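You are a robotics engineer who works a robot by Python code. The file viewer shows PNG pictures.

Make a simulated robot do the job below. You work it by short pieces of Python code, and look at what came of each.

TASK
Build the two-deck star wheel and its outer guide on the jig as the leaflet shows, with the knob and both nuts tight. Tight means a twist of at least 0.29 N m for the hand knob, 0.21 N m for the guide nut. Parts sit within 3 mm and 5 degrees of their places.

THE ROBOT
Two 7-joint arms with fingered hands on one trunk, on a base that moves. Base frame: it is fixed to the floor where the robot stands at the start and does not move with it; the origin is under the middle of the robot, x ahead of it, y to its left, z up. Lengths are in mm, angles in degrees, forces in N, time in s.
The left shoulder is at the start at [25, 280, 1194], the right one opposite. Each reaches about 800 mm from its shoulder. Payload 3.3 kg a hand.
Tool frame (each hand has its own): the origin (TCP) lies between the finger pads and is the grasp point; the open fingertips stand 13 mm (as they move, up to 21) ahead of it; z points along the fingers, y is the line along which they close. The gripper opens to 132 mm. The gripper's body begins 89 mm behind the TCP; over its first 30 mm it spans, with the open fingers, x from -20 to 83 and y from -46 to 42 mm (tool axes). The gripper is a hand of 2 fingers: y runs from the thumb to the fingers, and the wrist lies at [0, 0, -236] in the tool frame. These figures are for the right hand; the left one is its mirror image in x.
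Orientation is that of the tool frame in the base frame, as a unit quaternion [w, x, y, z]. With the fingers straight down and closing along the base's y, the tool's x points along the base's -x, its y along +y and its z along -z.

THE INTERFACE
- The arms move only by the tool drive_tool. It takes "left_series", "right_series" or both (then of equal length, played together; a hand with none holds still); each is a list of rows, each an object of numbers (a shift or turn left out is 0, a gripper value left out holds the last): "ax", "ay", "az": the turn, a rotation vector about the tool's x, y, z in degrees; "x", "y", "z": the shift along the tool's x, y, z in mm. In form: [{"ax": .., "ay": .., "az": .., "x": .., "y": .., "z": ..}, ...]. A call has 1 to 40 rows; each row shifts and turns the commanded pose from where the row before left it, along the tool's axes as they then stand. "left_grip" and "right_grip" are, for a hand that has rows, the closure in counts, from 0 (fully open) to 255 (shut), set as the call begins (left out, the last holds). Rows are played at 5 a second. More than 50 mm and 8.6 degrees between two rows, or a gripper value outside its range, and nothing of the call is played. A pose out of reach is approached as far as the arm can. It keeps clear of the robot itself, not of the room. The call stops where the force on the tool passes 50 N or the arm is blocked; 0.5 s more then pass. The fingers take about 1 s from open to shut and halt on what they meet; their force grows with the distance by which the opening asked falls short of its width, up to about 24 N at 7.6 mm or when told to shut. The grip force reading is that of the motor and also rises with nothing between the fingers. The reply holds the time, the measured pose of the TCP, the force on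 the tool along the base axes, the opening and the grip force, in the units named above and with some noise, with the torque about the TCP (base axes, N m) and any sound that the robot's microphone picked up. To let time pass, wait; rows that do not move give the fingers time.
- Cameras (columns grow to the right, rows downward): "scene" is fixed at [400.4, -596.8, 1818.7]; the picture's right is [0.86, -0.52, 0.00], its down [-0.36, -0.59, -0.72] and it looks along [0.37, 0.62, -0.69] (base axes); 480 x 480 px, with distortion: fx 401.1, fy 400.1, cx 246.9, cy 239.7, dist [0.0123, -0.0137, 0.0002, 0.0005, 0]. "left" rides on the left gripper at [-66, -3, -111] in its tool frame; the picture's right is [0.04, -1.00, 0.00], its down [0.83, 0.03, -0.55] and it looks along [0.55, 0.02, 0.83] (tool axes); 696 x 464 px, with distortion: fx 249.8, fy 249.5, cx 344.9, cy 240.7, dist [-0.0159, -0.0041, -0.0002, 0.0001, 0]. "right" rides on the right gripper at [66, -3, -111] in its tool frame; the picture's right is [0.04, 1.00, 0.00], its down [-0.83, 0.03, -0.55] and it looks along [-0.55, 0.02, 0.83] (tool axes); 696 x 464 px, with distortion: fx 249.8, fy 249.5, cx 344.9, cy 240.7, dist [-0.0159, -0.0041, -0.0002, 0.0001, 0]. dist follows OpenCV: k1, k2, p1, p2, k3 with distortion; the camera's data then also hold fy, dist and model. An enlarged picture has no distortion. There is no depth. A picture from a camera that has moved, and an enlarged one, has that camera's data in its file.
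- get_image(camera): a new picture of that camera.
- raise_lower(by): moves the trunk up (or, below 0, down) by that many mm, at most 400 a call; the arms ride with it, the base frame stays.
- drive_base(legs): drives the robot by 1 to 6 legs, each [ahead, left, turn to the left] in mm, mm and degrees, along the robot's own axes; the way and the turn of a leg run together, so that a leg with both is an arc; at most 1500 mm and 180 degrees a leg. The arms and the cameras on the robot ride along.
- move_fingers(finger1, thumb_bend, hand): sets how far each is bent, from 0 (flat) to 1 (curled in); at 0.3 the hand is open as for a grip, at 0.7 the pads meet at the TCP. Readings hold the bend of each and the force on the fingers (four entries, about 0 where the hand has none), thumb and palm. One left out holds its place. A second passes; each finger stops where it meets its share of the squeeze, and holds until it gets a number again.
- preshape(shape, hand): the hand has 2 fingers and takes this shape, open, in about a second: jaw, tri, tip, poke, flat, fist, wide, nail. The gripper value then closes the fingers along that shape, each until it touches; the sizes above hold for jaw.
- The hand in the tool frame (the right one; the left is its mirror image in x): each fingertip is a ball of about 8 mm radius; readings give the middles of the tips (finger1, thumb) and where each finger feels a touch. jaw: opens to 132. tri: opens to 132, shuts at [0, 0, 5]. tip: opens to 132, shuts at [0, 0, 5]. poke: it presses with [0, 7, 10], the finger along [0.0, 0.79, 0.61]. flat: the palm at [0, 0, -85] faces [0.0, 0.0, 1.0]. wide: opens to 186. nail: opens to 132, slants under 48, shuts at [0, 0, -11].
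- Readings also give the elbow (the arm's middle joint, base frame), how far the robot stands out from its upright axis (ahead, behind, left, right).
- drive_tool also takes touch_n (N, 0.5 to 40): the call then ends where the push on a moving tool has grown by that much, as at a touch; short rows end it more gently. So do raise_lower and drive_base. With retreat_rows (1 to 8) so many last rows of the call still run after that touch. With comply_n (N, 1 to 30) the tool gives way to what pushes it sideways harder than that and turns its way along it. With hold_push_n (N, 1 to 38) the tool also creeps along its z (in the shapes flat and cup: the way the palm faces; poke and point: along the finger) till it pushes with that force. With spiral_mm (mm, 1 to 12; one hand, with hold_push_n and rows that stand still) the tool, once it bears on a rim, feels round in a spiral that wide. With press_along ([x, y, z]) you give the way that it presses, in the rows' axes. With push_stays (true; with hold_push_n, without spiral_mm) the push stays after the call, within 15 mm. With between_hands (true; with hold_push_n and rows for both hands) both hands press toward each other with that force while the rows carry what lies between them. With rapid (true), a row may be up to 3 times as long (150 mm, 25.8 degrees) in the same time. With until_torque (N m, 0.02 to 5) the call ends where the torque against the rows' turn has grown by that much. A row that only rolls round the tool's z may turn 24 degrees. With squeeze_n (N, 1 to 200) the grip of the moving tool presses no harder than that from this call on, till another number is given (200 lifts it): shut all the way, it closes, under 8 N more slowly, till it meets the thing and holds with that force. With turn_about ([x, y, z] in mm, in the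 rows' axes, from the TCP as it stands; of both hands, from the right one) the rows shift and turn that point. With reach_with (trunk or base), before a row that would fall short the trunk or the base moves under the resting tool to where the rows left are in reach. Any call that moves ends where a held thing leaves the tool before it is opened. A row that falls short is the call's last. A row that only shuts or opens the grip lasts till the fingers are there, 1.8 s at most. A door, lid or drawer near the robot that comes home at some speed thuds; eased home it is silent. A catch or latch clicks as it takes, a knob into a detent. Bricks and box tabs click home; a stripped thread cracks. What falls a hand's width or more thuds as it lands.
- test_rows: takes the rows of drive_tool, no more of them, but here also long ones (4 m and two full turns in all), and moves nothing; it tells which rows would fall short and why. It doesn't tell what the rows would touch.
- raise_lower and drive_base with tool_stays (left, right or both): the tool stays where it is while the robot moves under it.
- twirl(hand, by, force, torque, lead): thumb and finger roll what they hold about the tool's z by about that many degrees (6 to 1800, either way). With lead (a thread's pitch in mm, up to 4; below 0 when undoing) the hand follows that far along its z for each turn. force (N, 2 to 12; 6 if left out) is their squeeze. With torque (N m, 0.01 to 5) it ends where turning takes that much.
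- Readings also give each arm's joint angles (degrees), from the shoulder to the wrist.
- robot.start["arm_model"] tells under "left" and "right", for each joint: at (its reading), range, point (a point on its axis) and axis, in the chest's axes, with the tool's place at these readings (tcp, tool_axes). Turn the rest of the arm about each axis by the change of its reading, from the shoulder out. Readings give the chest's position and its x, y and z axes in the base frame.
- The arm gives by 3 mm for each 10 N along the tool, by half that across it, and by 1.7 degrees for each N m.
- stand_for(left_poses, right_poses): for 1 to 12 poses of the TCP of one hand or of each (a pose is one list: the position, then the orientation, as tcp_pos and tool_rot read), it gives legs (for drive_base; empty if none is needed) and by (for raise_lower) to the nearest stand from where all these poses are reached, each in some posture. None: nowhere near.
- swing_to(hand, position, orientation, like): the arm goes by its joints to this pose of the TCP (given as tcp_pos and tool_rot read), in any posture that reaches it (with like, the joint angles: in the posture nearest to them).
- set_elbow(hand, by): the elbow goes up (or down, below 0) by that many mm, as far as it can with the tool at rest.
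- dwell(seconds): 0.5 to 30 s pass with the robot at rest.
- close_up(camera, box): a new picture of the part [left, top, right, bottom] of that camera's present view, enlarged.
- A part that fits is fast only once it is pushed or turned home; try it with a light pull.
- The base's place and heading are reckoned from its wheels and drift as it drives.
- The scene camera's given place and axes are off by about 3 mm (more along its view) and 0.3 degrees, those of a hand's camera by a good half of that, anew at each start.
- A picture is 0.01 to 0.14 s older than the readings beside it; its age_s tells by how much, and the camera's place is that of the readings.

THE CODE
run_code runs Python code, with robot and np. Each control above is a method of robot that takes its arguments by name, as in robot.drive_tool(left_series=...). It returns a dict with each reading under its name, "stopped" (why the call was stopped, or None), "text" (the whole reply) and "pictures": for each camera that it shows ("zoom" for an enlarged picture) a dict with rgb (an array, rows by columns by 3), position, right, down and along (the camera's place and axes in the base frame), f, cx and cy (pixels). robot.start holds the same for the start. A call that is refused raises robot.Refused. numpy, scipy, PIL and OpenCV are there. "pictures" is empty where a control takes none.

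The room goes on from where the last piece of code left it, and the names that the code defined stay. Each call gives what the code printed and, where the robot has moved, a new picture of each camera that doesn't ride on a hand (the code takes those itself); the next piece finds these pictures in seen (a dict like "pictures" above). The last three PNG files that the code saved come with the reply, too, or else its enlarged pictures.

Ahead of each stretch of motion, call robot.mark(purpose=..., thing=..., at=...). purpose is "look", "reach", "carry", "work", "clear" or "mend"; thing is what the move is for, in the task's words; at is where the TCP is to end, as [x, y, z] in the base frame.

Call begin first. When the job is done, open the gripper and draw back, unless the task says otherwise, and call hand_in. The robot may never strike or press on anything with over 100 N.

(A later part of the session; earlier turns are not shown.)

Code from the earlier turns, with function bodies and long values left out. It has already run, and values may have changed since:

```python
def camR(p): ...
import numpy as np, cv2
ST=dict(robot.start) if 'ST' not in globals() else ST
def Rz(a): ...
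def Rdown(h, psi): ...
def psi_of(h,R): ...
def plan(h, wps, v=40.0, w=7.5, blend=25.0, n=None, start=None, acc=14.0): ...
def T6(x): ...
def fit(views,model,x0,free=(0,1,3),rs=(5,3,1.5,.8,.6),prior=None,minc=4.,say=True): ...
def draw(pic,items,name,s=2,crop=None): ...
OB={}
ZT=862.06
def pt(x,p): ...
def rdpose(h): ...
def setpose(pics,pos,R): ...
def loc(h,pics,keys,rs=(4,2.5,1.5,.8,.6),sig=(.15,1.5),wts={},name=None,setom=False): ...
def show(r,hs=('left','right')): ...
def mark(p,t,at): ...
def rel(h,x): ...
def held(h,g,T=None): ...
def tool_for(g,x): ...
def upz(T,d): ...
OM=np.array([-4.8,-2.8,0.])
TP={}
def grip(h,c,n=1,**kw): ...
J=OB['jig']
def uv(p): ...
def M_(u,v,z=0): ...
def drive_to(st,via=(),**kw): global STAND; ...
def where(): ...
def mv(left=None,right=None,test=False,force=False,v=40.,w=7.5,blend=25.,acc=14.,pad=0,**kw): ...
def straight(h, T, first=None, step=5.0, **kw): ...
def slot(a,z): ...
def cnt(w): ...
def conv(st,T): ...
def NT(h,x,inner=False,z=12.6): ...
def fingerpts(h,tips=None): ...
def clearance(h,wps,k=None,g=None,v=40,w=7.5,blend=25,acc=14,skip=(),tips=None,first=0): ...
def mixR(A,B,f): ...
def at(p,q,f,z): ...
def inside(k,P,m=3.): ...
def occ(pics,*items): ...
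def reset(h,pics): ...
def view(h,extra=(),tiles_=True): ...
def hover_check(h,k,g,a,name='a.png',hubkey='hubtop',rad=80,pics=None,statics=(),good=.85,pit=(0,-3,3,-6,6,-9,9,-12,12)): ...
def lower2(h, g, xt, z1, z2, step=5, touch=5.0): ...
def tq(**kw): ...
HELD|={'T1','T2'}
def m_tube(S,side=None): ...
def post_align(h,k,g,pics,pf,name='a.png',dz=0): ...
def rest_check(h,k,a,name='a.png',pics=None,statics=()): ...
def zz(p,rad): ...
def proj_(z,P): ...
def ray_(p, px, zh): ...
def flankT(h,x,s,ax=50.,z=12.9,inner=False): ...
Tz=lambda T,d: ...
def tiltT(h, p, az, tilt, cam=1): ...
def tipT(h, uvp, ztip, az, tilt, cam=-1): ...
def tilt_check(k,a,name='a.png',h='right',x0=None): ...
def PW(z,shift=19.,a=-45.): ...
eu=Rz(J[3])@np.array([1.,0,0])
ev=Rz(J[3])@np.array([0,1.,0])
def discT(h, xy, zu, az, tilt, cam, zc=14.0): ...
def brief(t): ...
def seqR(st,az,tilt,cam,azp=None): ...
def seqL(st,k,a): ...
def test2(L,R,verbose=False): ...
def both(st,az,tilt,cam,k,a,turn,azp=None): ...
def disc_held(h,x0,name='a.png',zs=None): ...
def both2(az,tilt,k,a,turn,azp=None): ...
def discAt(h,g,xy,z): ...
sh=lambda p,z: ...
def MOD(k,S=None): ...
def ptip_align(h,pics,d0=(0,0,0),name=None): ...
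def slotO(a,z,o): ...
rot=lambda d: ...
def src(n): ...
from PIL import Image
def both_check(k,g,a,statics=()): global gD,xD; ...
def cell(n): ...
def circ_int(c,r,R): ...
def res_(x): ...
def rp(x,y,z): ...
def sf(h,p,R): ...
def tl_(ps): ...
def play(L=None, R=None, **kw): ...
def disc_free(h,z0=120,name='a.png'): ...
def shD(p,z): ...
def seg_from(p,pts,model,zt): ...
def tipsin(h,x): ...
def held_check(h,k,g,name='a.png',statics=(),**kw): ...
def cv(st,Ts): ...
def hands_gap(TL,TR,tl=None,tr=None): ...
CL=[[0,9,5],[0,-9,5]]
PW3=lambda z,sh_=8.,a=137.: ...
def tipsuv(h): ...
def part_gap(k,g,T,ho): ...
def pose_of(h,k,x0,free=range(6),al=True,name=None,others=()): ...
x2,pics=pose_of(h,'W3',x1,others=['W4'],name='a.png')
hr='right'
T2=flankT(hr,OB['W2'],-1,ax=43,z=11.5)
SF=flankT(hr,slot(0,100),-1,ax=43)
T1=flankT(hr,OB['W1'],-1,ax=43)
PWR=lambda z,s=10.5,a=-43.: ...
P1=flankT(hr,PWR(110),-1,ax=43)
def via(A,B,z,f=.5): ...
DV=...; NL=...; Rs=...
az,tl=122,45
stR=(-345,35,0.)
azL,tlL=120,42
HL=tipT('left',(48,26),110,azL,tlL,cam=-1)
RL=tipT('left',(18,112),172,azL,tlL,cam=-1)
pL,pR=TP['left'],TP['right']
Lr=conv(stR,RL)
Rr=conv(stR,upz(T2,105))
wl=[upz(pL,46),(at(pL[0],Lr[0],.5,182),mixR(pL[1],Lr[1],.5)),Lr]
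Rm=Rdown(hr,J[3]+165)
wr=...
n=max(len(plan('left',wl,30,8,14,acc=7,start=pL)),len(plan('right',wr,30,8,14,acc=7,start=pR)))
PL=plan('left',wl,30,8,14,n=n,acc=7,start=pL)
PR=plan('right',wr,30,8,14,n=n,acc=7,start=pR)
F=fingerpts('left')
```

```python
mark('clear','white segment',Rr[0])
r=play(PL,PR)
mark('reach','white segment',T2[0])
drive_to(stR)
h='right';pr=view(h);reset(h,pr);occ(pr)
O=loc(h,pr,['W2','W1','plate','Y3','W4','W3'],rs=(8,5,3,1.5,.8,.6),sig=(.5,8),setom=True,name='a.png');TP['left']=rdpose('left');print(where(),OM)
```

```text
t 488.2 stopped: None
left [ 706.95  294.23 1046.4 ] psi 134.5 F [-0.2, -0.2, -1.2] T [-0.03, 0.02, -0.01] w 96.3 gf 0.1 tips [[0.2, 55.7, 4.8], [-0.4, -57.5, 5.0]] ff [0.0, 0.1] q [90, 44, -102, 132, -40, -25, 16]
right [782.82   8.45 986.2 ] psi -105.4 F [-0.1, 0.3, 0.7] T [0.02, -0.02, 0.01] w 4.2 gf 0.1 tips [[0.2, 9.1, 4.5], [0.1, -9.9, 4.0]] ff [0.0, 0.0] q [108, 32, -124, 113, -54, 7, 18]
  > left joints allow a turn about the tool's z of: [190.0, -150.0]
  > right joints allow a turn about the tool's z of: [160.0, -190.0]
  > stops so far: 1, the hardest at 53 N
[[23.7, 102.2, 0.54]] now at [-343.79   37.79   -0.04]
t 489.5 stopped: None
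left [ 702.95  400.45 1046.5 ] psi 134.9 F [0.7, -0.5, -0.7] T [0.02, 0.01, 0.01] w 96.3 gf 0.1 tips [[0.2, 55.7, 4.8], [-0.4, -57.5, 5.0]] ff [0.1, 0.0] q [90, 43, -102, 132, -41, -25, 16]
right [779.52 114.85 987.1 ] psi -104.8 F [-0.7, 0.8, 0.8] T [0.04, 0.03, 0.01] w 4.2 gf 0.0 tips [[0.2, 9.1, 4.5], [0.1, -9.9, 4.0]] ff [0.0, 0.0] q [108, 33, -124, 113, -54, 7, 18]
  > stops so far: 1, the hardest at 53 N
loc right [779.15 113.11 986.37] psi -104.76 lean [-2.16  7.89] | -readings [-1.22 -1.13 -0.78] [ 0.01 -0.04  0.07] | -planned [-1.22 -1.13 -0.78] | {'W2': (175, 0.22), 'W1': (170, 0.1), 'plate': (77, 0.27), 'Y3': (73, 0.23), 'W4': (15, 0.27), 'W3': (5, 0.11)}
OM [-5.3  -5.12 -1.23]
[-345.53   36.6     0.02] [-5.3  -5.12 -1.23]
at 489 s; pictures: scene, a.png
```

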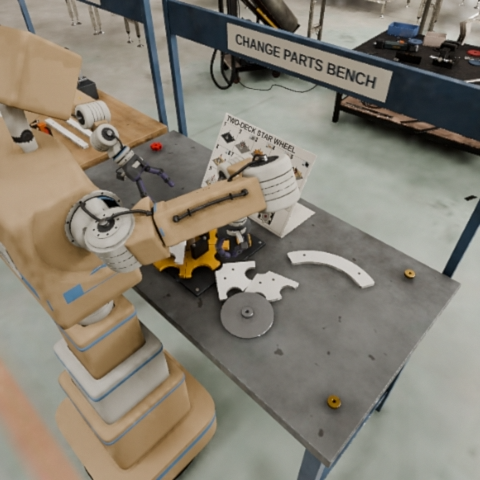

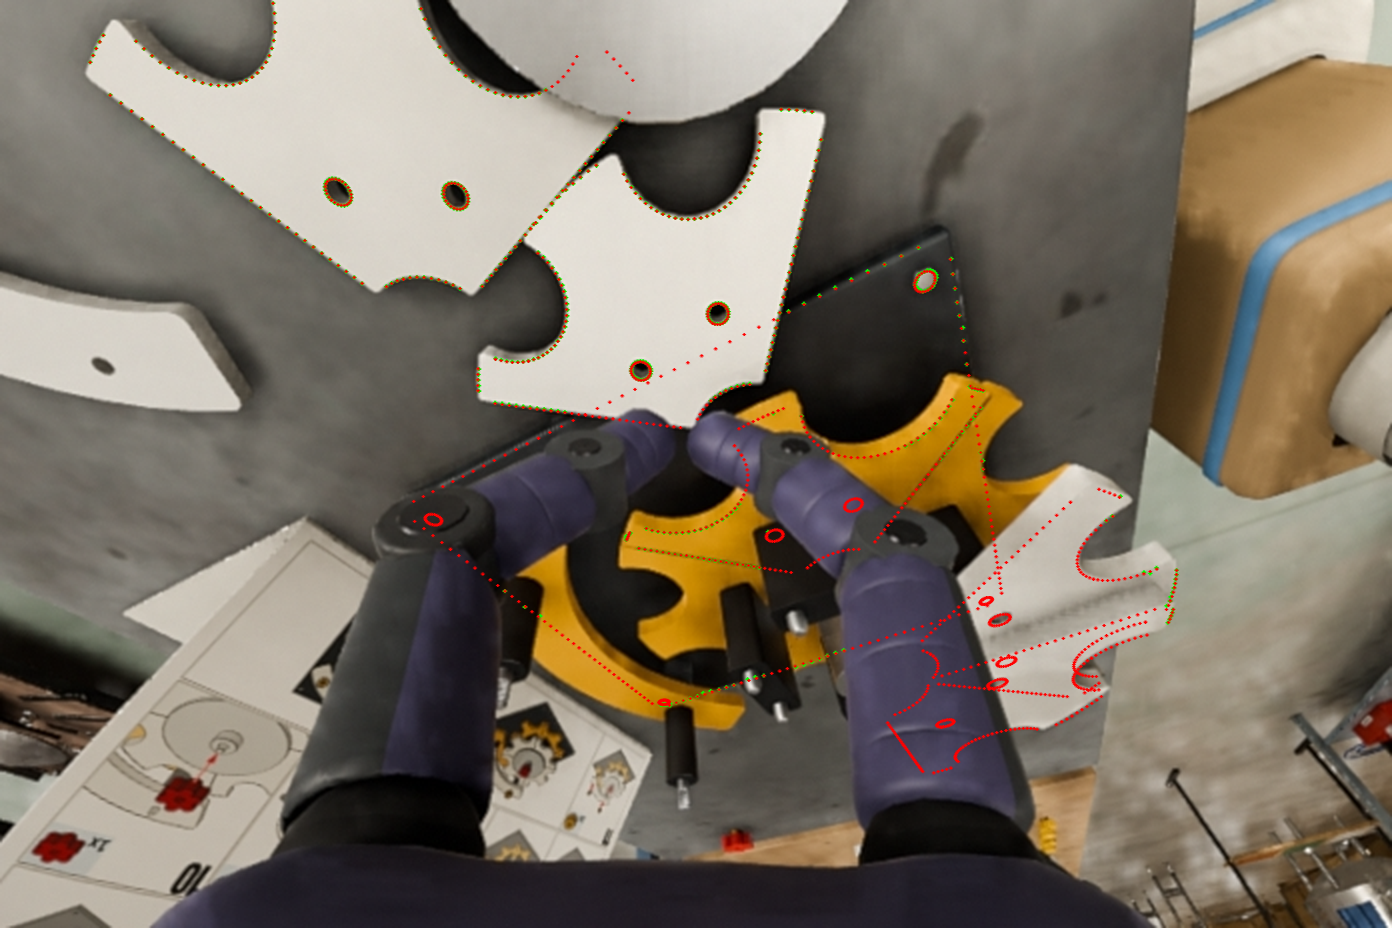

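```python
T2=flankT(h,OB['W2'],-1,ax=43,z=11.6);nz=-T2[1][:,2]
Hv=(T2[0]+nz*36,T2[1]);OP=[[0,60,5],[0,-60,5]]
print(clearance(h,[Hv,T2],tips=OP,skip=('W2',)))
r=mv(right=[Hv],v=14,acc=4,right_grip=cnt(104))
pics=view(h);reset(h,pics);occ(pics)
x,O=fit(pics,MOD('W2'),OB['W2'],free=range(6),rs=(3,2,1.2,.8,.6));print(x-OB['W2']);xW2=x
draw(pics[0],[(MOD('W2'),x,O[0])],'a.png',s=2)
T2=flankT(h,x,-1,ax=43,z=11.6)
for w_ in(60,49):print([(uv(q).round(),round(q[2]-ZT,1)) for q in[T2[0]+T2[1]@np.array([0,s*w_,5]) for s in(1,-1)]])
```

```text
clearance {'fingers': (16.3, 'W1', 58)}
16.3
9 rows t 491.5 stopped: None
right [781.18 117.35 918.4 ] psi -104.8 F [-0.1, -0.8, -0.4] T [0.02, 0.01, 0.01] w 102.8 gf 0.1 tips [[0.1, 60.0, 6.0], [0.2, -61.5, 5.6]] ff [0.0, 0.0] q [98, 30, -126, 106, -49, 0, 12]
  > right joints allow a turn about the tool's z of: [170.0, -190.0]
  > stops so far: 1, the hardest at 53 N
fit [756.71 188.44 880.14 -65.46   7.98   1.23] n 183/196 inl 183 med 0.040
[-0.11  1.25 -0.94  0.04  0.03 -0.07]
[(array([ -37., -147.]), np.float64(18.8)), (array([  68., -206.]), np.float64(10.3))]
[(array([ -27., -152.]), np.float64(18.0)), (array([  58., -200.]), np.float64(11.1))]
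at 492 s; pictures: scene, a.png
```

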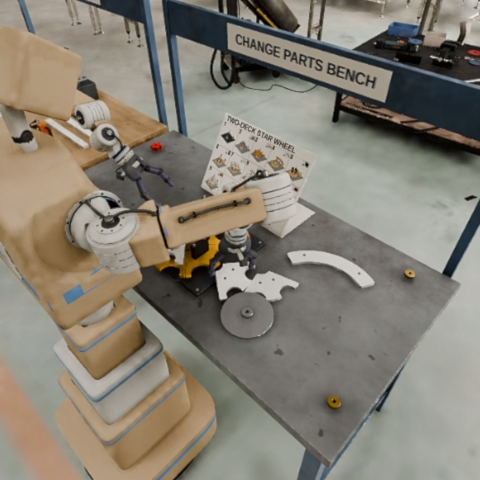

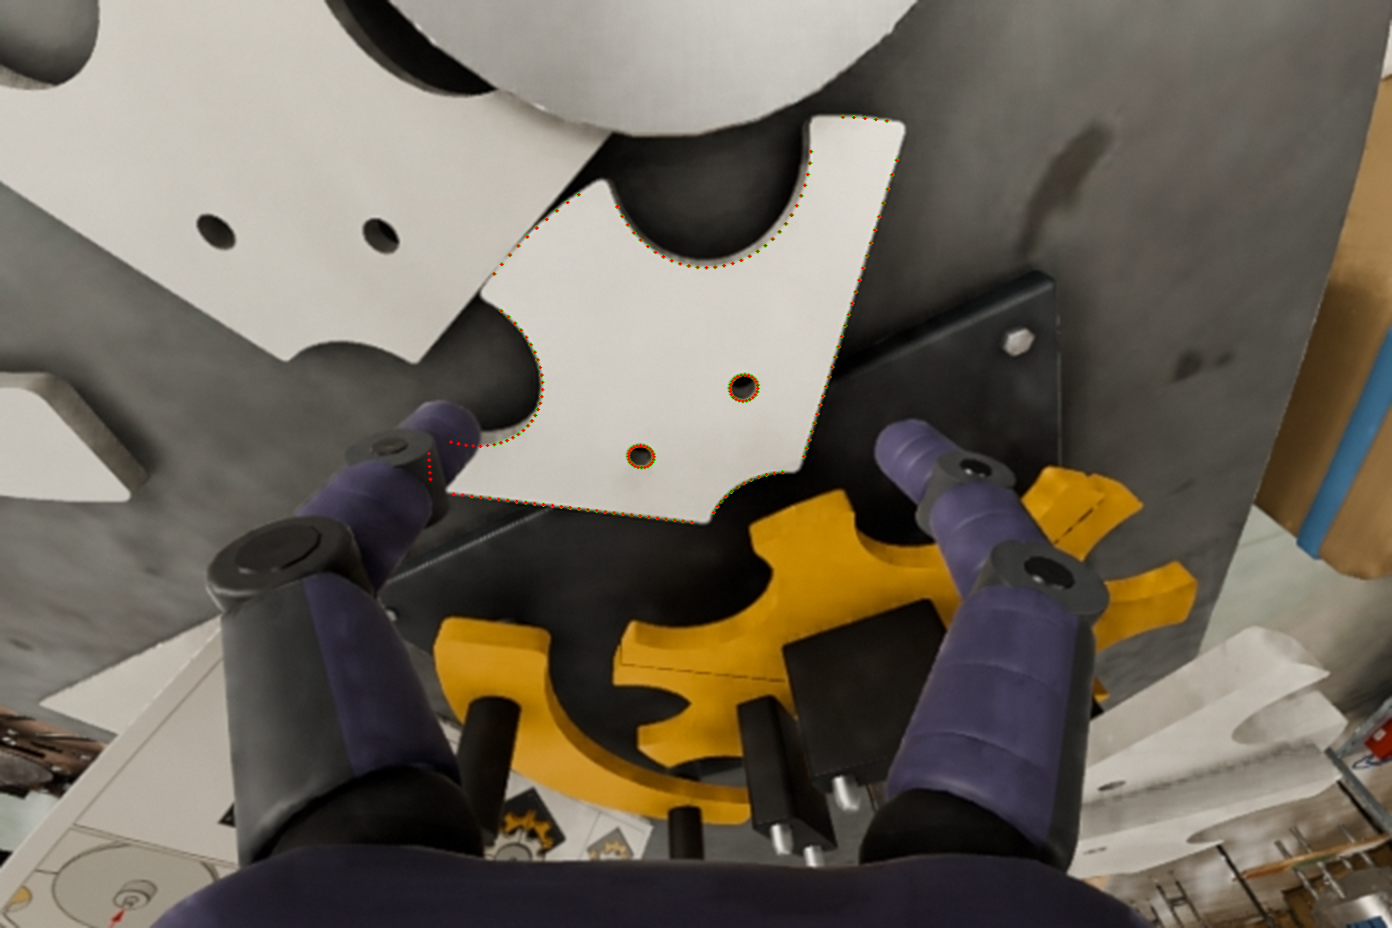

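```python
r=mv(right=[(T2[0]+nz*14,T2[1]),T2],v=10,acc=4,blend=8)
pics=view(h);reset(h,pics);occ(pics)
x,O=fit(pics,MOD('W2'),xW2,free=range(6),rs=(3,2,1.2,.8,.6));Q=tipsin(h,x)
assert 5<Q[:,2].min() and Q[:,2].max()<7.9
r=grip(h,255,n=1)
if ST[h+'_grip_force']<21:r=grip(h,255)
TP[h]=rdpose(h);gW2=rel(h,x);x,gW2,pics=held_check(h,'W2',gW2,dy=(0,-2,2,-4,4),yaws=(0,-2,2));HELD.add('W2')
```

```text
7 rows t 493.2 stopped: None
right [781.19 117.65 880.9 ] psi -104.9 F [1.0, -0.5, 4.1] T [0.04, 0.21, 0.03] w 102.8 gf 0.1 tips [[-0.1, 61.1, 5.1], [0.2, -61.5, 5.6]] ff [3.5, 0.1] q [90, 29, -125, 100, -48, -3, 8]
  > right_touch: [[4.8, 64.3, 14.4], -]
  > right joints allow a turn about the tool's z of: [170.0, -190.0]
  > stops so far: 1, the hardest at 53 N
fit [756.63 187.54 880.18 -65.5    7.97   1.17] n 182/196 inl 182 med 0.037
tips in part [ 33.7 -54.6   6.9] [110.9  40.7   6. ] COM off the grip line -2.5
t 495.5 stopped: None
right [779.32 118.99 881.  ] psi -104.8 F [-1.2, 0.8, 5.2] T [0.05, 0.21, 0.06] w 80.4 gf 24.1 tips [[-0.4, 48.8, 4.8], [-0.4, -50.3, 4.2]] ff [26.6, 21.9] q [90, 29, -125, 100, -48, -2, 8]
  > left_mean force: [-0.09, 0.23, 0.01]
  > right_mean force: [-1.02, -0.2, 3.34]
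  > right_touch: [[0.0, 46.0, 5.7], [0.9, -46.0, 5.3]]
  > right joints allow a turn about the tool's z of: [170.0, -190.0]
  > stops so far: 1, the hardest at 53 N
fit [756.96 187.49 879.89 -64.69   8.01   1.27] inl 137/156 start (0, 0, 0, 0) above bench 17.83 origin in tool [-60.36  38.29  11.87]
tips in part [ 39.5 -46.3   7.1] [102.7  29.9   7.2] COM off the grip line -2.4
at 496 s; pictures: scene, a.png
```

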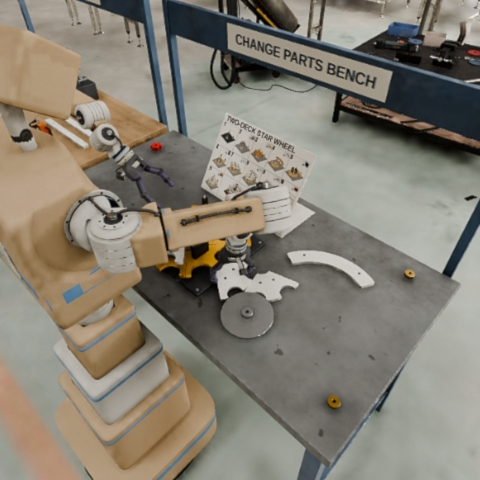

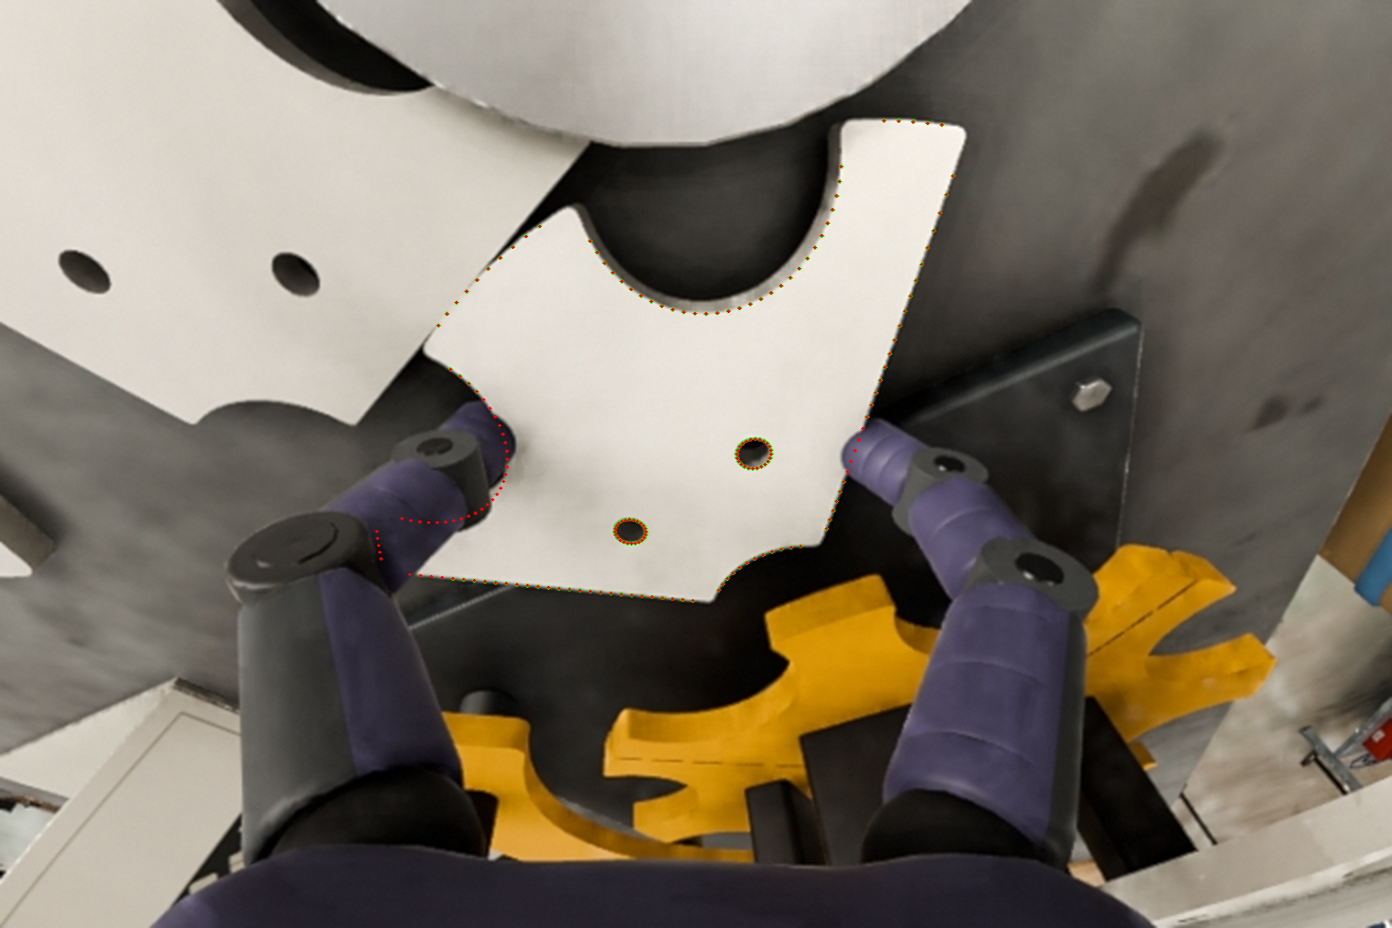

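```python
g=gW2;x=held(h,g);p0=TP[h];OB['hub'][3]=15.35
def xp(u,v,z,yaw):return np.r_[M_(u,v,z),J[3]+yaw,0,0]
o=uv(x[:3]);y0=x[3]-J[3];print(o,y0)
Th=tool_for(g,slot(0,116))
wr=[tool_for(g,xp(o[0],o[1]+.5,20,y0)),tool_for(g,xp(o[0]+2,o[1]-17,29,y0)),tool_for(g,xp(o[0]+2,o[1]-24,90,y0+2)),tool_for(g,xp(10,-105,148,y0+12)),tool_for(g,xp(14,-25,146,-22)),tool_for(g,slotO(0,134,5)),Th]
ps=plan(h,wr,24,7.5,10,n=80,acc=5,start=p0)
Pm=MOD('W2')[0].copy();Pt=Pm.copy();Pt[:,2]=10;Pb=Pm.copy();Pb[:,2]=0
def mind(k,P):
    # distance of points P to the outline of flat part k, counting height
    x_=OB[k];R_,t_=T6(x_);Q=(P-t_)@R_;M2=MOD(k)[0][:,:2];dh=np.linalg.norm(Q[:,None,:2]-M2[None],axis=2).min(1);dh[inside(k,Q,0)]=0
    dv=np.maximum(np.maximum(Q[:,2]-10,-Q[:,2]),0);return np.hypot(dh,dv).min()
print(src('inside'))
```

```text
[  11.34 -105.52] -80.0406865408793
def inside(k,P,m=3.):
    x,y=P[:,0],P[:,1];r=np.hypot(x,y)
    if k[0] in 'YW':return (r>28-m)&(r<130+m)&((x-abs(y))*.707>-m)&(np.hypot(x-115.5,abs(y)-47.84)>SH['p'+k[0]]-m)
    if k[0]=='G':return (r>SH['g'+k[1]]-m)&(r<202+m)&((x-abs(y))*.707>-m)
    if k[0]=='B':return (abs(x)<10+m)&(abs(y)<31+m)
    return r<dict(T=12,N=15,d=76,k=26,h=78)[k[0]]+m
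at 496 s; pictures: none, as the robot has not moved
```

```python
def pathgap(k,g,ps,keys,extra=True):
    Pm=MOD(k)[0].copy();Pt=Pm.copy();Pt[:,2]=10;Pb=Pm.copy();Pb[:,2]=0;P=np.vstack([Pt,Pb])@g[0].T+g[1];out={}
    for kk in keys:
        d=[mind(kk,P@R.T+p) for p,R in ps];out[kk]=(round(float(min(d)),1),int(np.argmin(d)))
    print(out)
pathgap('W2',g,ps,['Y2','Y3','GY','W4','W3'])
print(clearance(h,wr,'W2',g,v=24,acc=5,blend=10,first=14,skip=('W1','Y3','disc')),tq(right=wr,v=24,acc=5,blend=10))
print(min(part_gap('W2',g,T_,'left') for T_ in ps),min(hands_gap(TP['left'],T_) for T_ in ps))
for i in range(0,30,3):
    x_=held(h,g,ps[i]);print(i,uv(x_[:3]).round(1),round(x_[2]-ZT,1),x_[4:].round(1),'tooth z %.1f'%(pt(x_,[128,20,0])[2]-ZT))
```

```text
{'Y2': (60.9, 10), 'Y3': (9.4, 12), 'GY': (45.0, 10), 'W4': (47.6, 79), 'W3': (19.1, 79)}
clearance {'fingers': (15.3, 'pin', 59), 'part': (8.0, 'pin', 59)}
8.0 (True, '22 rows; every row is in reach')
63.977968558608524 87.10273628380374
0 [  11.3 -105.5] 17.8 [8.  1.3] tooth z 0.6
3 [  11.3 -105.4] 18.1 [7.1 1.1] tooth z 2.6
6 [  11.3 -105.2] 18.6 [5.2 0.8] tooth z 7.3
9 [  11.3 -105. ] 19.4 [2.3 0.4] tooth z 14.4
12 [  11.9 -110. ] 22.5 [0.1 0. ] tooth z 22.4
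15 [  13.2 -122. ] 31.2 [-0. -0.] tooth z 31.2
18 [  13.3 -124.9] 49.8 [0. 0.] tooth z 49.8
21 [  13.3 -127.1] 69.3 [ 0. -0.] tooth z 69.3
24 [  13.3 -128.8] 88.6 [-0. -0.] tooth z 88.6
27 [  12.4 -122.3] 106.5 [-0.  0.] tooth z 106.5
at 496 s; pictures: scene
```

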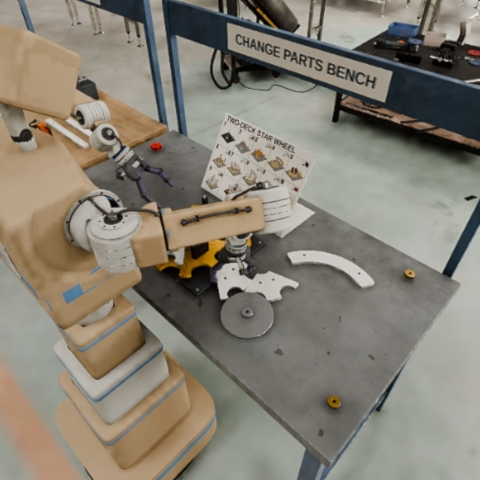

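```python
mark('carry','white segment',tool_for(g,slot(0,100))[0])
RL2=tipT('left',(24,92),160,azL,tlL,cam=-1)
print(min(part_gap('W2',g,T_,'left') for T_ in ps))
r=mv(right=wr,left=[RL2],v=24,acc=5,blend=10,left_grip=248)
x,gW2,pics=hover_check(h,'W2',g,0,pit=(0,-2,2),statics=('W3','W4'));tipsin(h,x);print(OB['hub'])
pl=view('left');reset('left',pl);occ(pl);draw(pl[0],[(MOD('W2'),x),(MOD('hubtop'),OB['hub']),(MOD('W3'),OB['W3'])],'b.png',s=2)
```

```text
63.977968558608524
22 rows t 501.2 stopped: None
left [ 715.6   385.52 1033.8 ] psi 135.3 F [-0.2, 0.2, -0.6] T [0.0, 0.03, -0.02] w 3.1 gf 0.1 tips [[0.2, 10.0, 5.1], [-0.5, -9.9, 4.7]] ff [0.0, 0.1] q [88, 39, -102, 128, -39, -26, 15]
right [789.46 298.62 989.5 ] psi -24.5 F [0.7, -0.2, -1.3] T [-0.01, 0.02, -0.02] w 80.0 gf 24.0 tips [[0.0, 48.5, 4.6], [-0.4, -50.3, 4.2]] ff [22.2, 22.6] q [104, -11, -123, 71, -60, 24, -56]
  > right_touch: [[-0.6, 44.1, 5.5], [0.6, -45.8, 5.2]]
  > left joints allow a turn about the tool's z of: [190.0, -160.0]
  > right joints allow a turn about the tool's z of: [240.0, -80.0]
  > stops so far: 1, the hardest at 53 N
fit [719.07 288.17 975.94  15.03  -1.12  -0.72] inl 141/156 start (0, 0, 0, 0) above bench 113.88 origin in tool [-59.7   37.38  12.96]
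fit [717.21 287.32 892.85  15.75   0.     0.  ] n 79/200 inl 65 med 0.087
  shift [ 1.09 -1.22 -0.79]
holes (radial, across, height): [  2.28  -0.42 113.96] [  1.73  -0.41 114.49] pitch -1.1 roll -0.7
tips in part [ 39.2 -46.5   7.5] [101.6  30.1   7.6] COM off the grip line -1.8
[718.3  286.1  892.06  15.75   0.     0.  ]
at 501 s; pictures: scene, a.png, b.png
```

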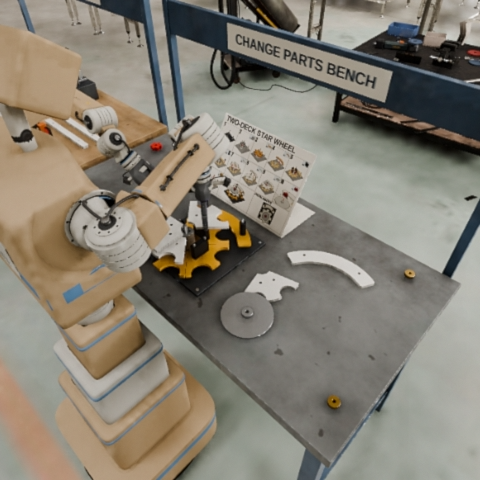

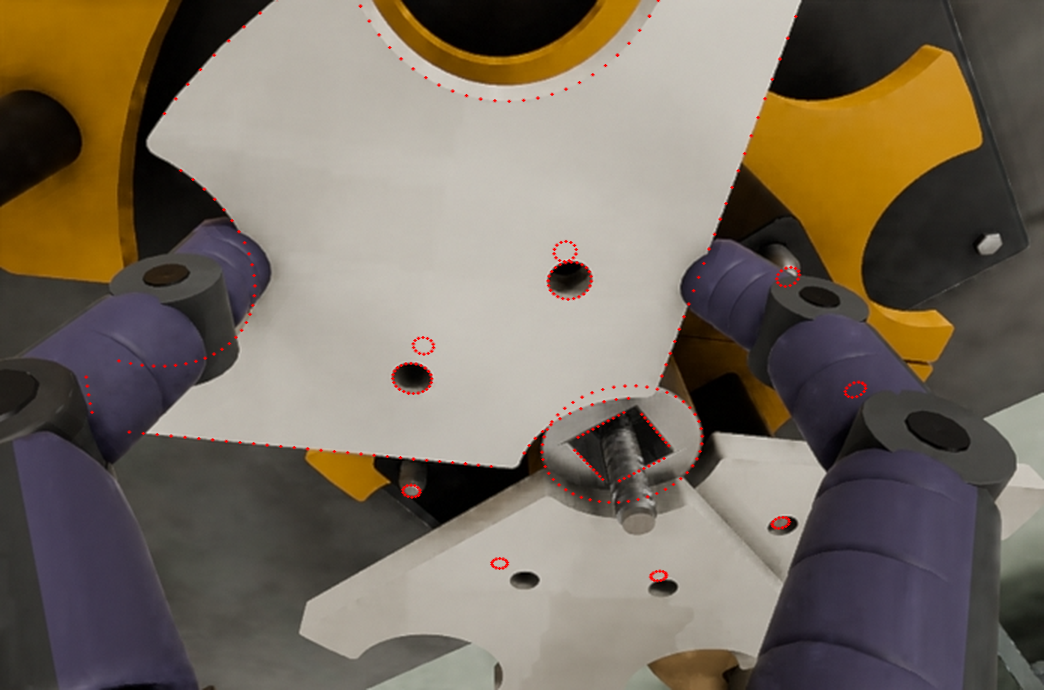

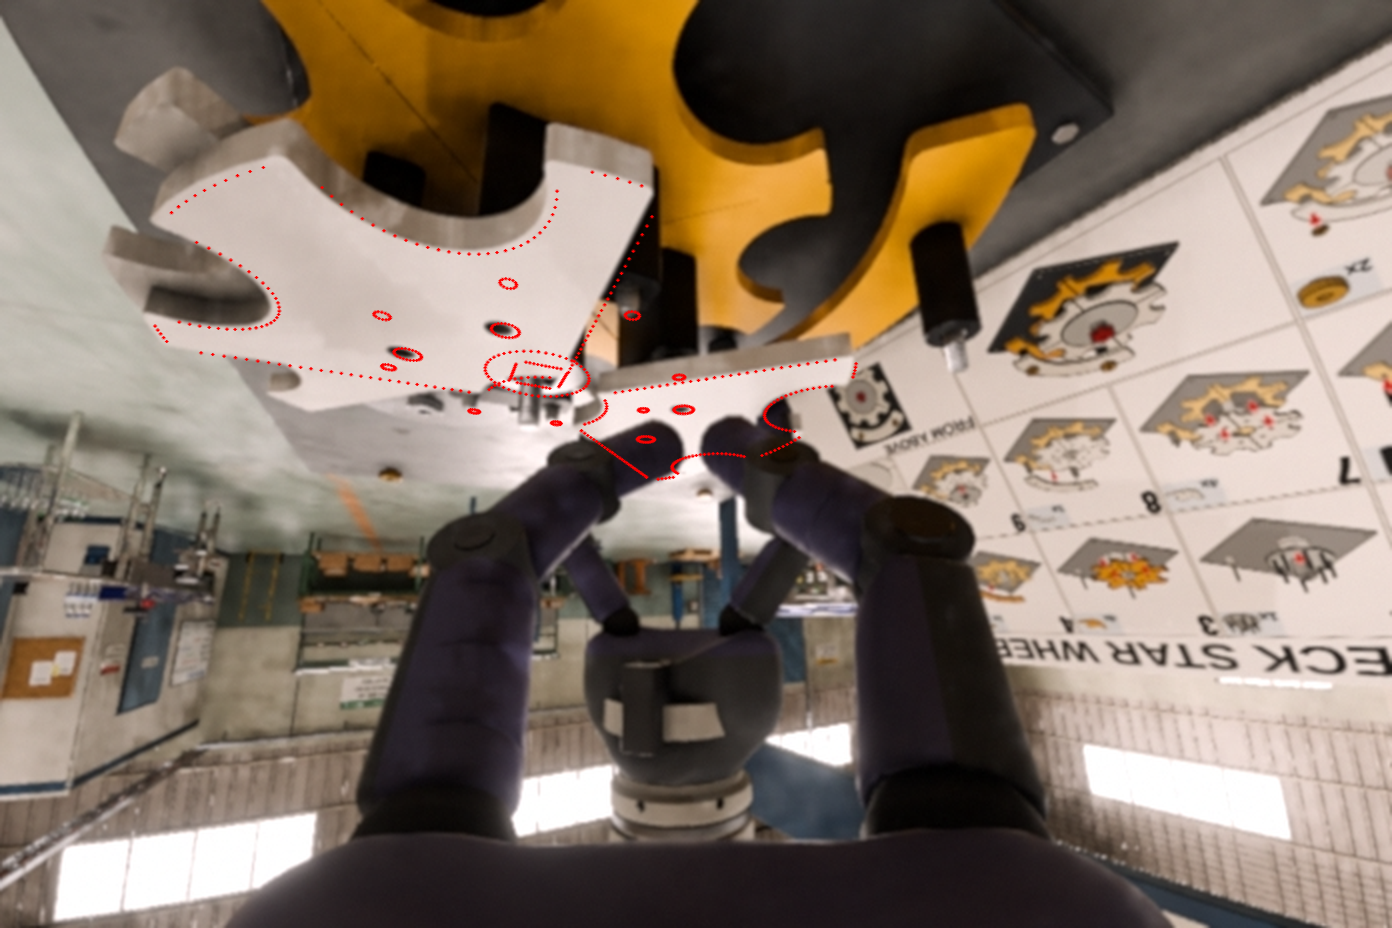

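```python
g=gW2
r,zb=lower2(h,g,slot(0,100),112,99.4,step=3.2,touch=4.)
x,gW2,pics=hover_check(h,'W2',g,0,pit=(0,-2,2),statics=('W3','W4'));tipsin(h,x)
```

```text
t 502.8 stopped: None
right [788.13 297.25 975.6 ] psi -23.7 F [-0.9, -0.1, -1.2] T [0.01, 0.04, 0.0] w 80.0 gf 24.6 tips [[0.0, 48.5, 4.6], [-0.1, -50.2, 4.7]] ff [23.0, 22.3] q [102, -12, -125, 68, -59, 25, -58]
  > right_touch: [[0.2, 43.9, 4.3], [-0.5, -46.1, 4.4]]
  > right joints allow a turn about the tool's z of: [250.0, -80.0]
  > stops so far: 1, the hardest at 53 N
part bottom by readings 102.0
fit [716.62 286.91 964.67  15.85   0.91   0.06] inl 138/157 start (0, 0, 0, 0) above bench 102.61 origin in tool [-59.84  37.46  12.17]
fit [716.84 286.67 893.51  12.96   0.     0.  ] n 100/200 inl 65 med 0.170
  shift [ 1.46 -0.57 -1.45]
holes (radial, across, height): [ -1.31   3.19 100.26] [  0.83   3.25 100.22] pitch 0.9 roll 0.1
tips in part [ 39.3 -46.5   7.4] [101.8  29.9   7.2] COM off the grip line -2.0
at 503 s; pictures: scene, a.png
```

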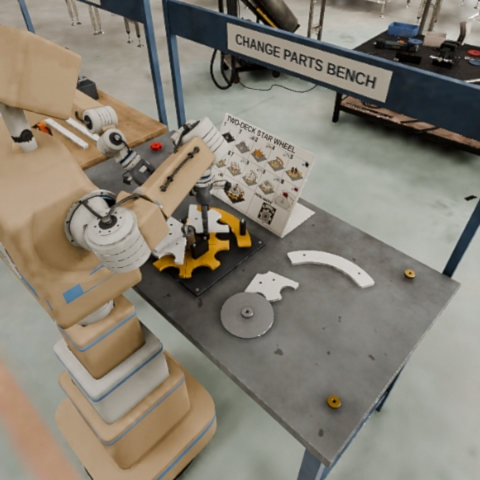

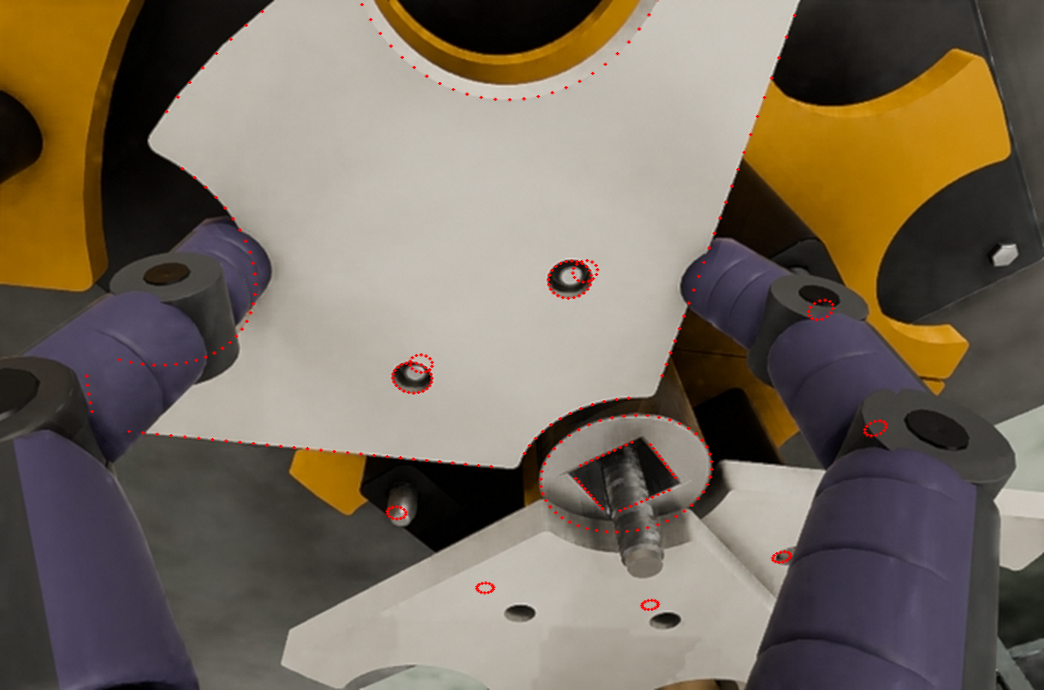

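```python
OB['hub'][3]=15.6;OB['W2']=slot(0,100)
HL=tipT('left',(47,27),110,azL,tlL,cam=-1)
wl=[upz(HL,26),upz(HL,9)]
print(min(hands_gap(T_,TP['right'],CL) for T_ in plan('left',wl+[HL],16,7,15,n=30,acc=6,start=TP['left'])),clearance('left',wl+[HL],tips=CL,skip=('W2','pin','B2')))
mark('work','white segment',HL[0])
r=mv(left=wl,right=[upz(TP['right'],-1.)],v=18,acc=6,blend=14)
pl=view('left');reset('left',pl);occ(pl)
xw,Ow=fit(pl,MOD('W3'),OB['W3'],free=(0,1,2),rs=(4,2.5,1.5,.8,.6));d=(OB['W3']-xw)[:3];print(d)
TP['left']=(TP['left'][0]+d,TP['left'][1]);setpose(pl,pl[0]['position']+d,camR(pl[0]));print(tipsuv('left'))
draw(pl[0],[(MOD('W2'),OB['W2']),(MOD('W3'),OB['W3'])],'b.png',s=2)
pr=view('right');Image.fromarray(pr[0]['rgb']).resize((1392,928),Image.BICUBIC).save('a.png')
```

```text
clearance {'fingers': (9.9, 'stud', 59)}
22.791464986842584 9.9
9 rows t 504.8 stopped: None
left [752.92 324.91 992.7 ] psi 135.3 F [0.9, -0.5, -0.4] T [0.02, -0.01, -0.03] w 3.1 gf 0.1 tips [[0.2, 10.0, 5.1], [0.2, -10.6, 4.1]] ff [0.0, 0.0] q [82, 24, -103, 113, -35, -29, 12]
right [787.93 296.95 972.9 ] psi -23.7 F [-2.2, -0.6, -0.9] T [0.01, 0.01, -0.02] w 80.0 gf 23.9 tips [[0.0, 48.5, 4.6], [-0.1, -50.2, 4.7]] ff [22.7, 22.5] q [103, -12, -124, 69, -59, 25, -58]
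  > right_touch: [[-0.1, 44.1, 5.2], [-0.4, -45.8, 5.2]]
  > left joints allow a turn about the tool's z of: [200.0, -170.0]
  > right joints allow a turn about the tool's z of: [240.0, -80.0]
  > stops so far: 1, the hardest at 53 N
fit [725.24 280.9  971.99 152.41   0.     0.  ] n 124/196 inl 104 med 0.104
[2.38 1.02 0.07]
[(array([39.7, 20.6]), np.float64(120.0)), (array([57.2, 31.4]), np.float64(120.7))]
at 505 s; pictures: scene, b.png, a.png
```

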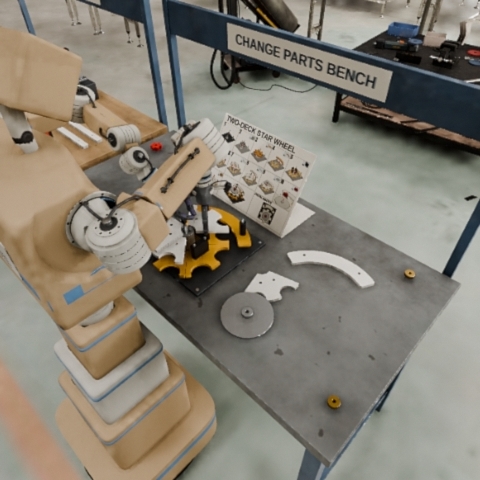

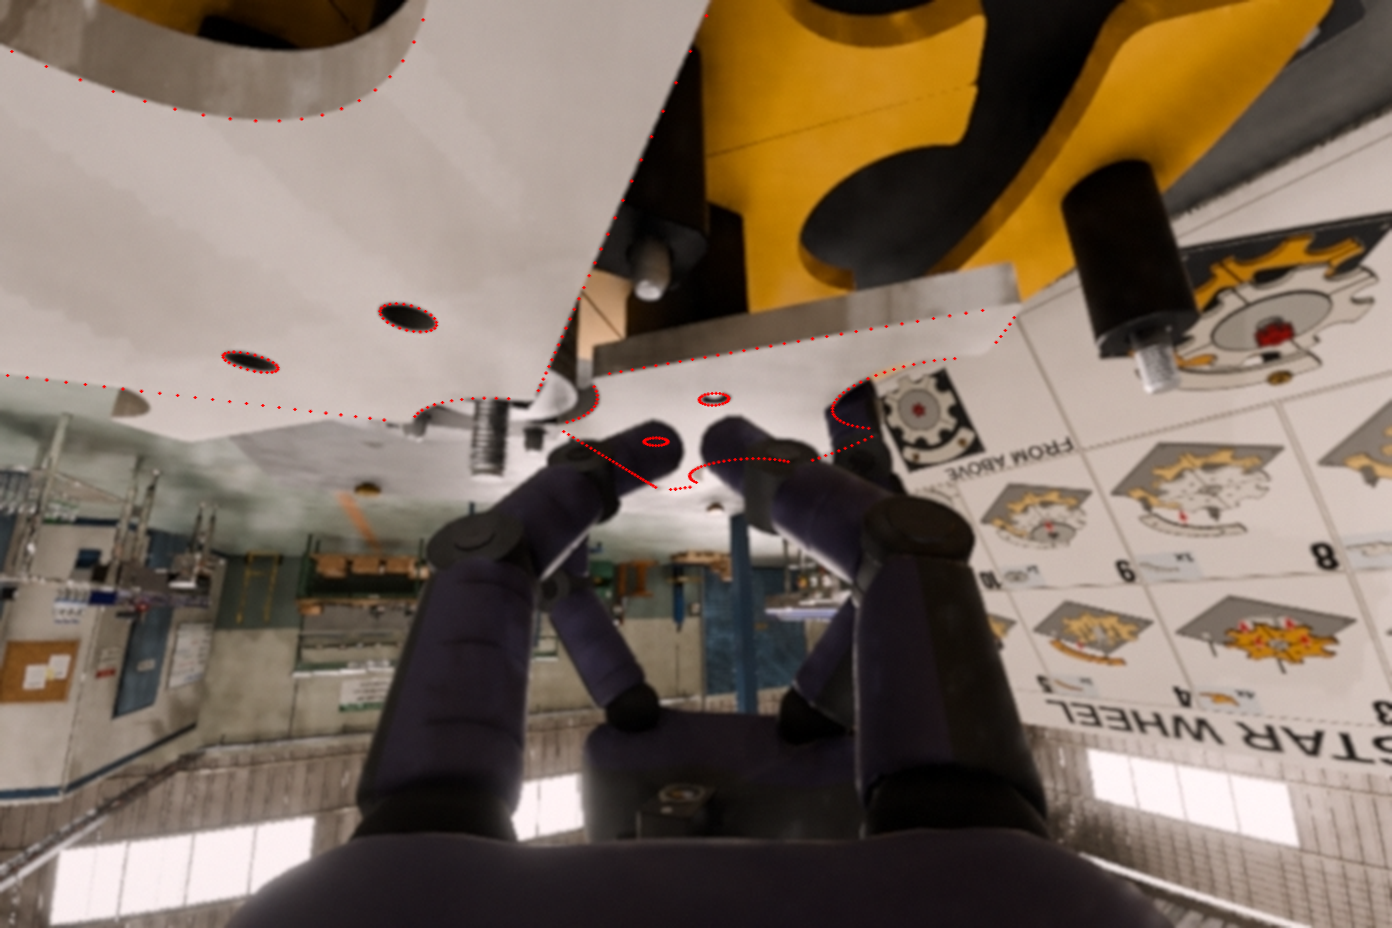

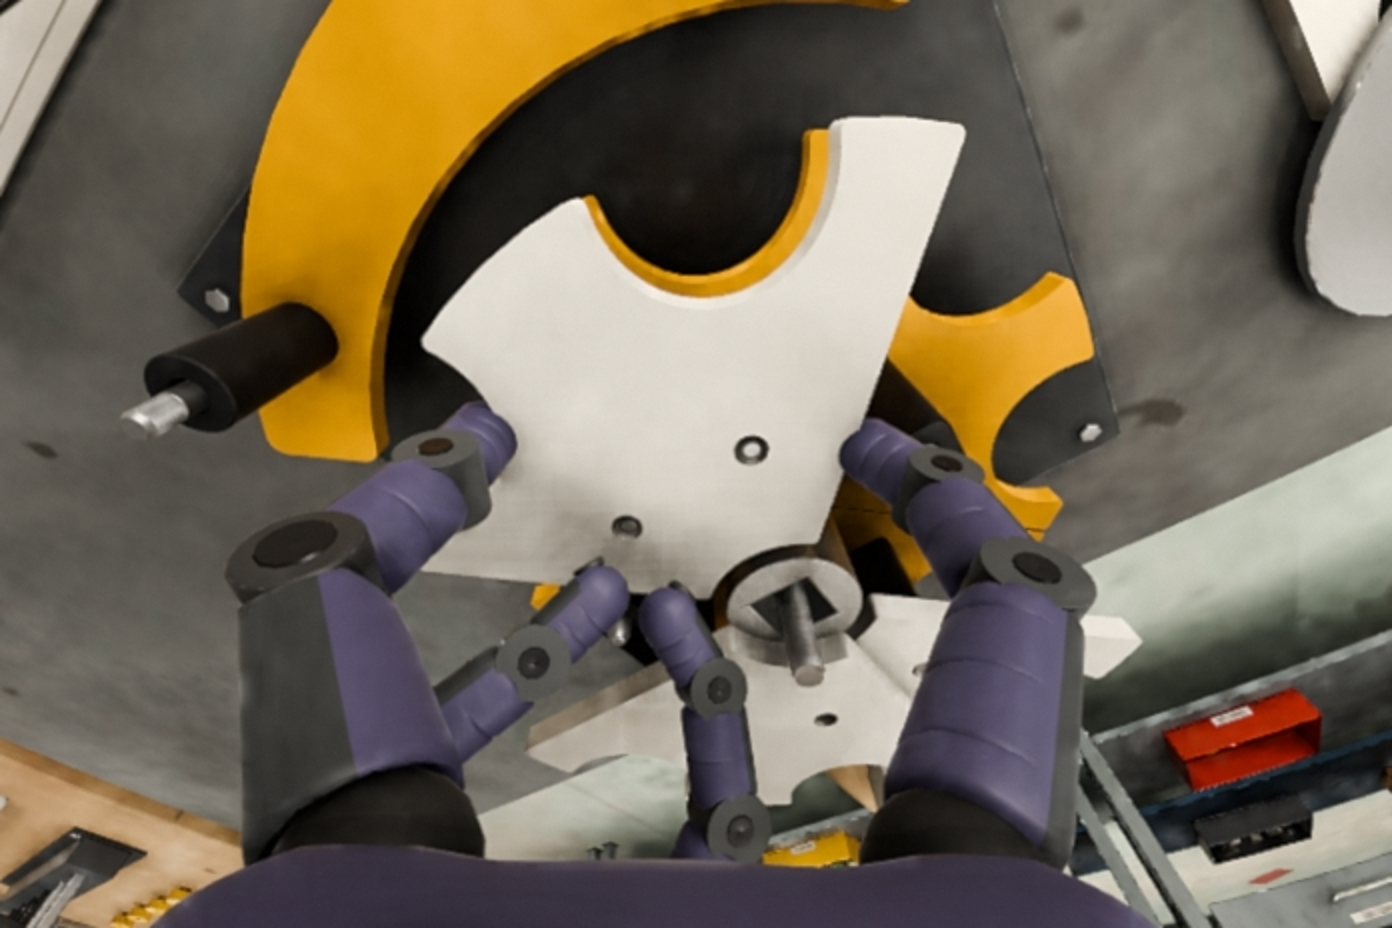

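```python
p0=TP['left'];A=(p0[0]+ev*1.5-eu*.5+[0,0,-3.5],p0[1])
r=straight('left',upz(A,-9),first=A,step=1.5,touch_n=1.8);show(r,('right',))
print(tipsuv('left'),ST['left_finger forces'])
pr=view('right');Image.fromarray(pr[0]['rgb']).resize((1392,928),Image.BICUBIC).save('a.png')
```

```text
t 506.7 stopped: stopped in row 7 (left hand): the force on the tool changed by as much as was asked; the commanded pose now lies on the row's line, as far along as the tool got
left [752.68 328.11 985.3 ] psi 135.3 F [-0.1, 0.7, 0.9] T [0.04, 0.0, 0.0] w 3.1 gf 0.0 tips [[0.2, 10.0, 5.1], [0.2, -9.1, 4.7]] ff [0.0, 1.1] q [81, 24, -104, 112, -34, -29, 10]
  > left_touch: [-, [-5.1, -12.6, 15.4]]
  > right_touch: [[-0.1, 44.4, 5.2], [-0.3, -46.2, 4.9]]
  > left joints allow a turn about the tool's z of: [200.0, -180.0]
  > stops so far: 1, the hardest at 53 N
  > stopped in row 7 (left hand): the force on the tool changed by as much as was asked; the commanded pose now lies on the row's line, as far along as the tool got
t 506.7 stopped: stopped in row 7 (left hand): the force on the tool changed by as much as was asked; the commanded pose now lies on the row's line, as far along as the tool got
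right [787.93 296.95 972.8 ] psi -23.7 F [-1.9, -0.3, 0.5] T [0.04, -0.03, -0.04] w 80.0 gf 24.3 tips [[0.0, 48.5, 4.6], [-0.1, -50.2, 4.7]] ff [22.8, 22.5] q [103, -12, -124, 69, -59, 25, -58]
  > left_touch: [-, [-5.1, -12.6, 15.4]]
  > right_touch: [[-0.1, 44.4, 5.2], [-0.3, -46.2, 4.9]]
  > left joints allow a turn about the tool's z of: [200.0, -180.0]
  > stops so far: 1, the hardest at 53 N
  > stopped in row 7 (left hand): the force on the tool changed by as much as was asked; the commanded pose now lies on the row's line, as far along as the tool got
[(array([37.6, 23.1]), np.float64(111.6)), (array([54. , 32.9]), np.float64(111.9))] [0.0, 0.0, 0.1, 0.0, 1.1, 0.0]
at 507 s; pictures: scene, a.png
```

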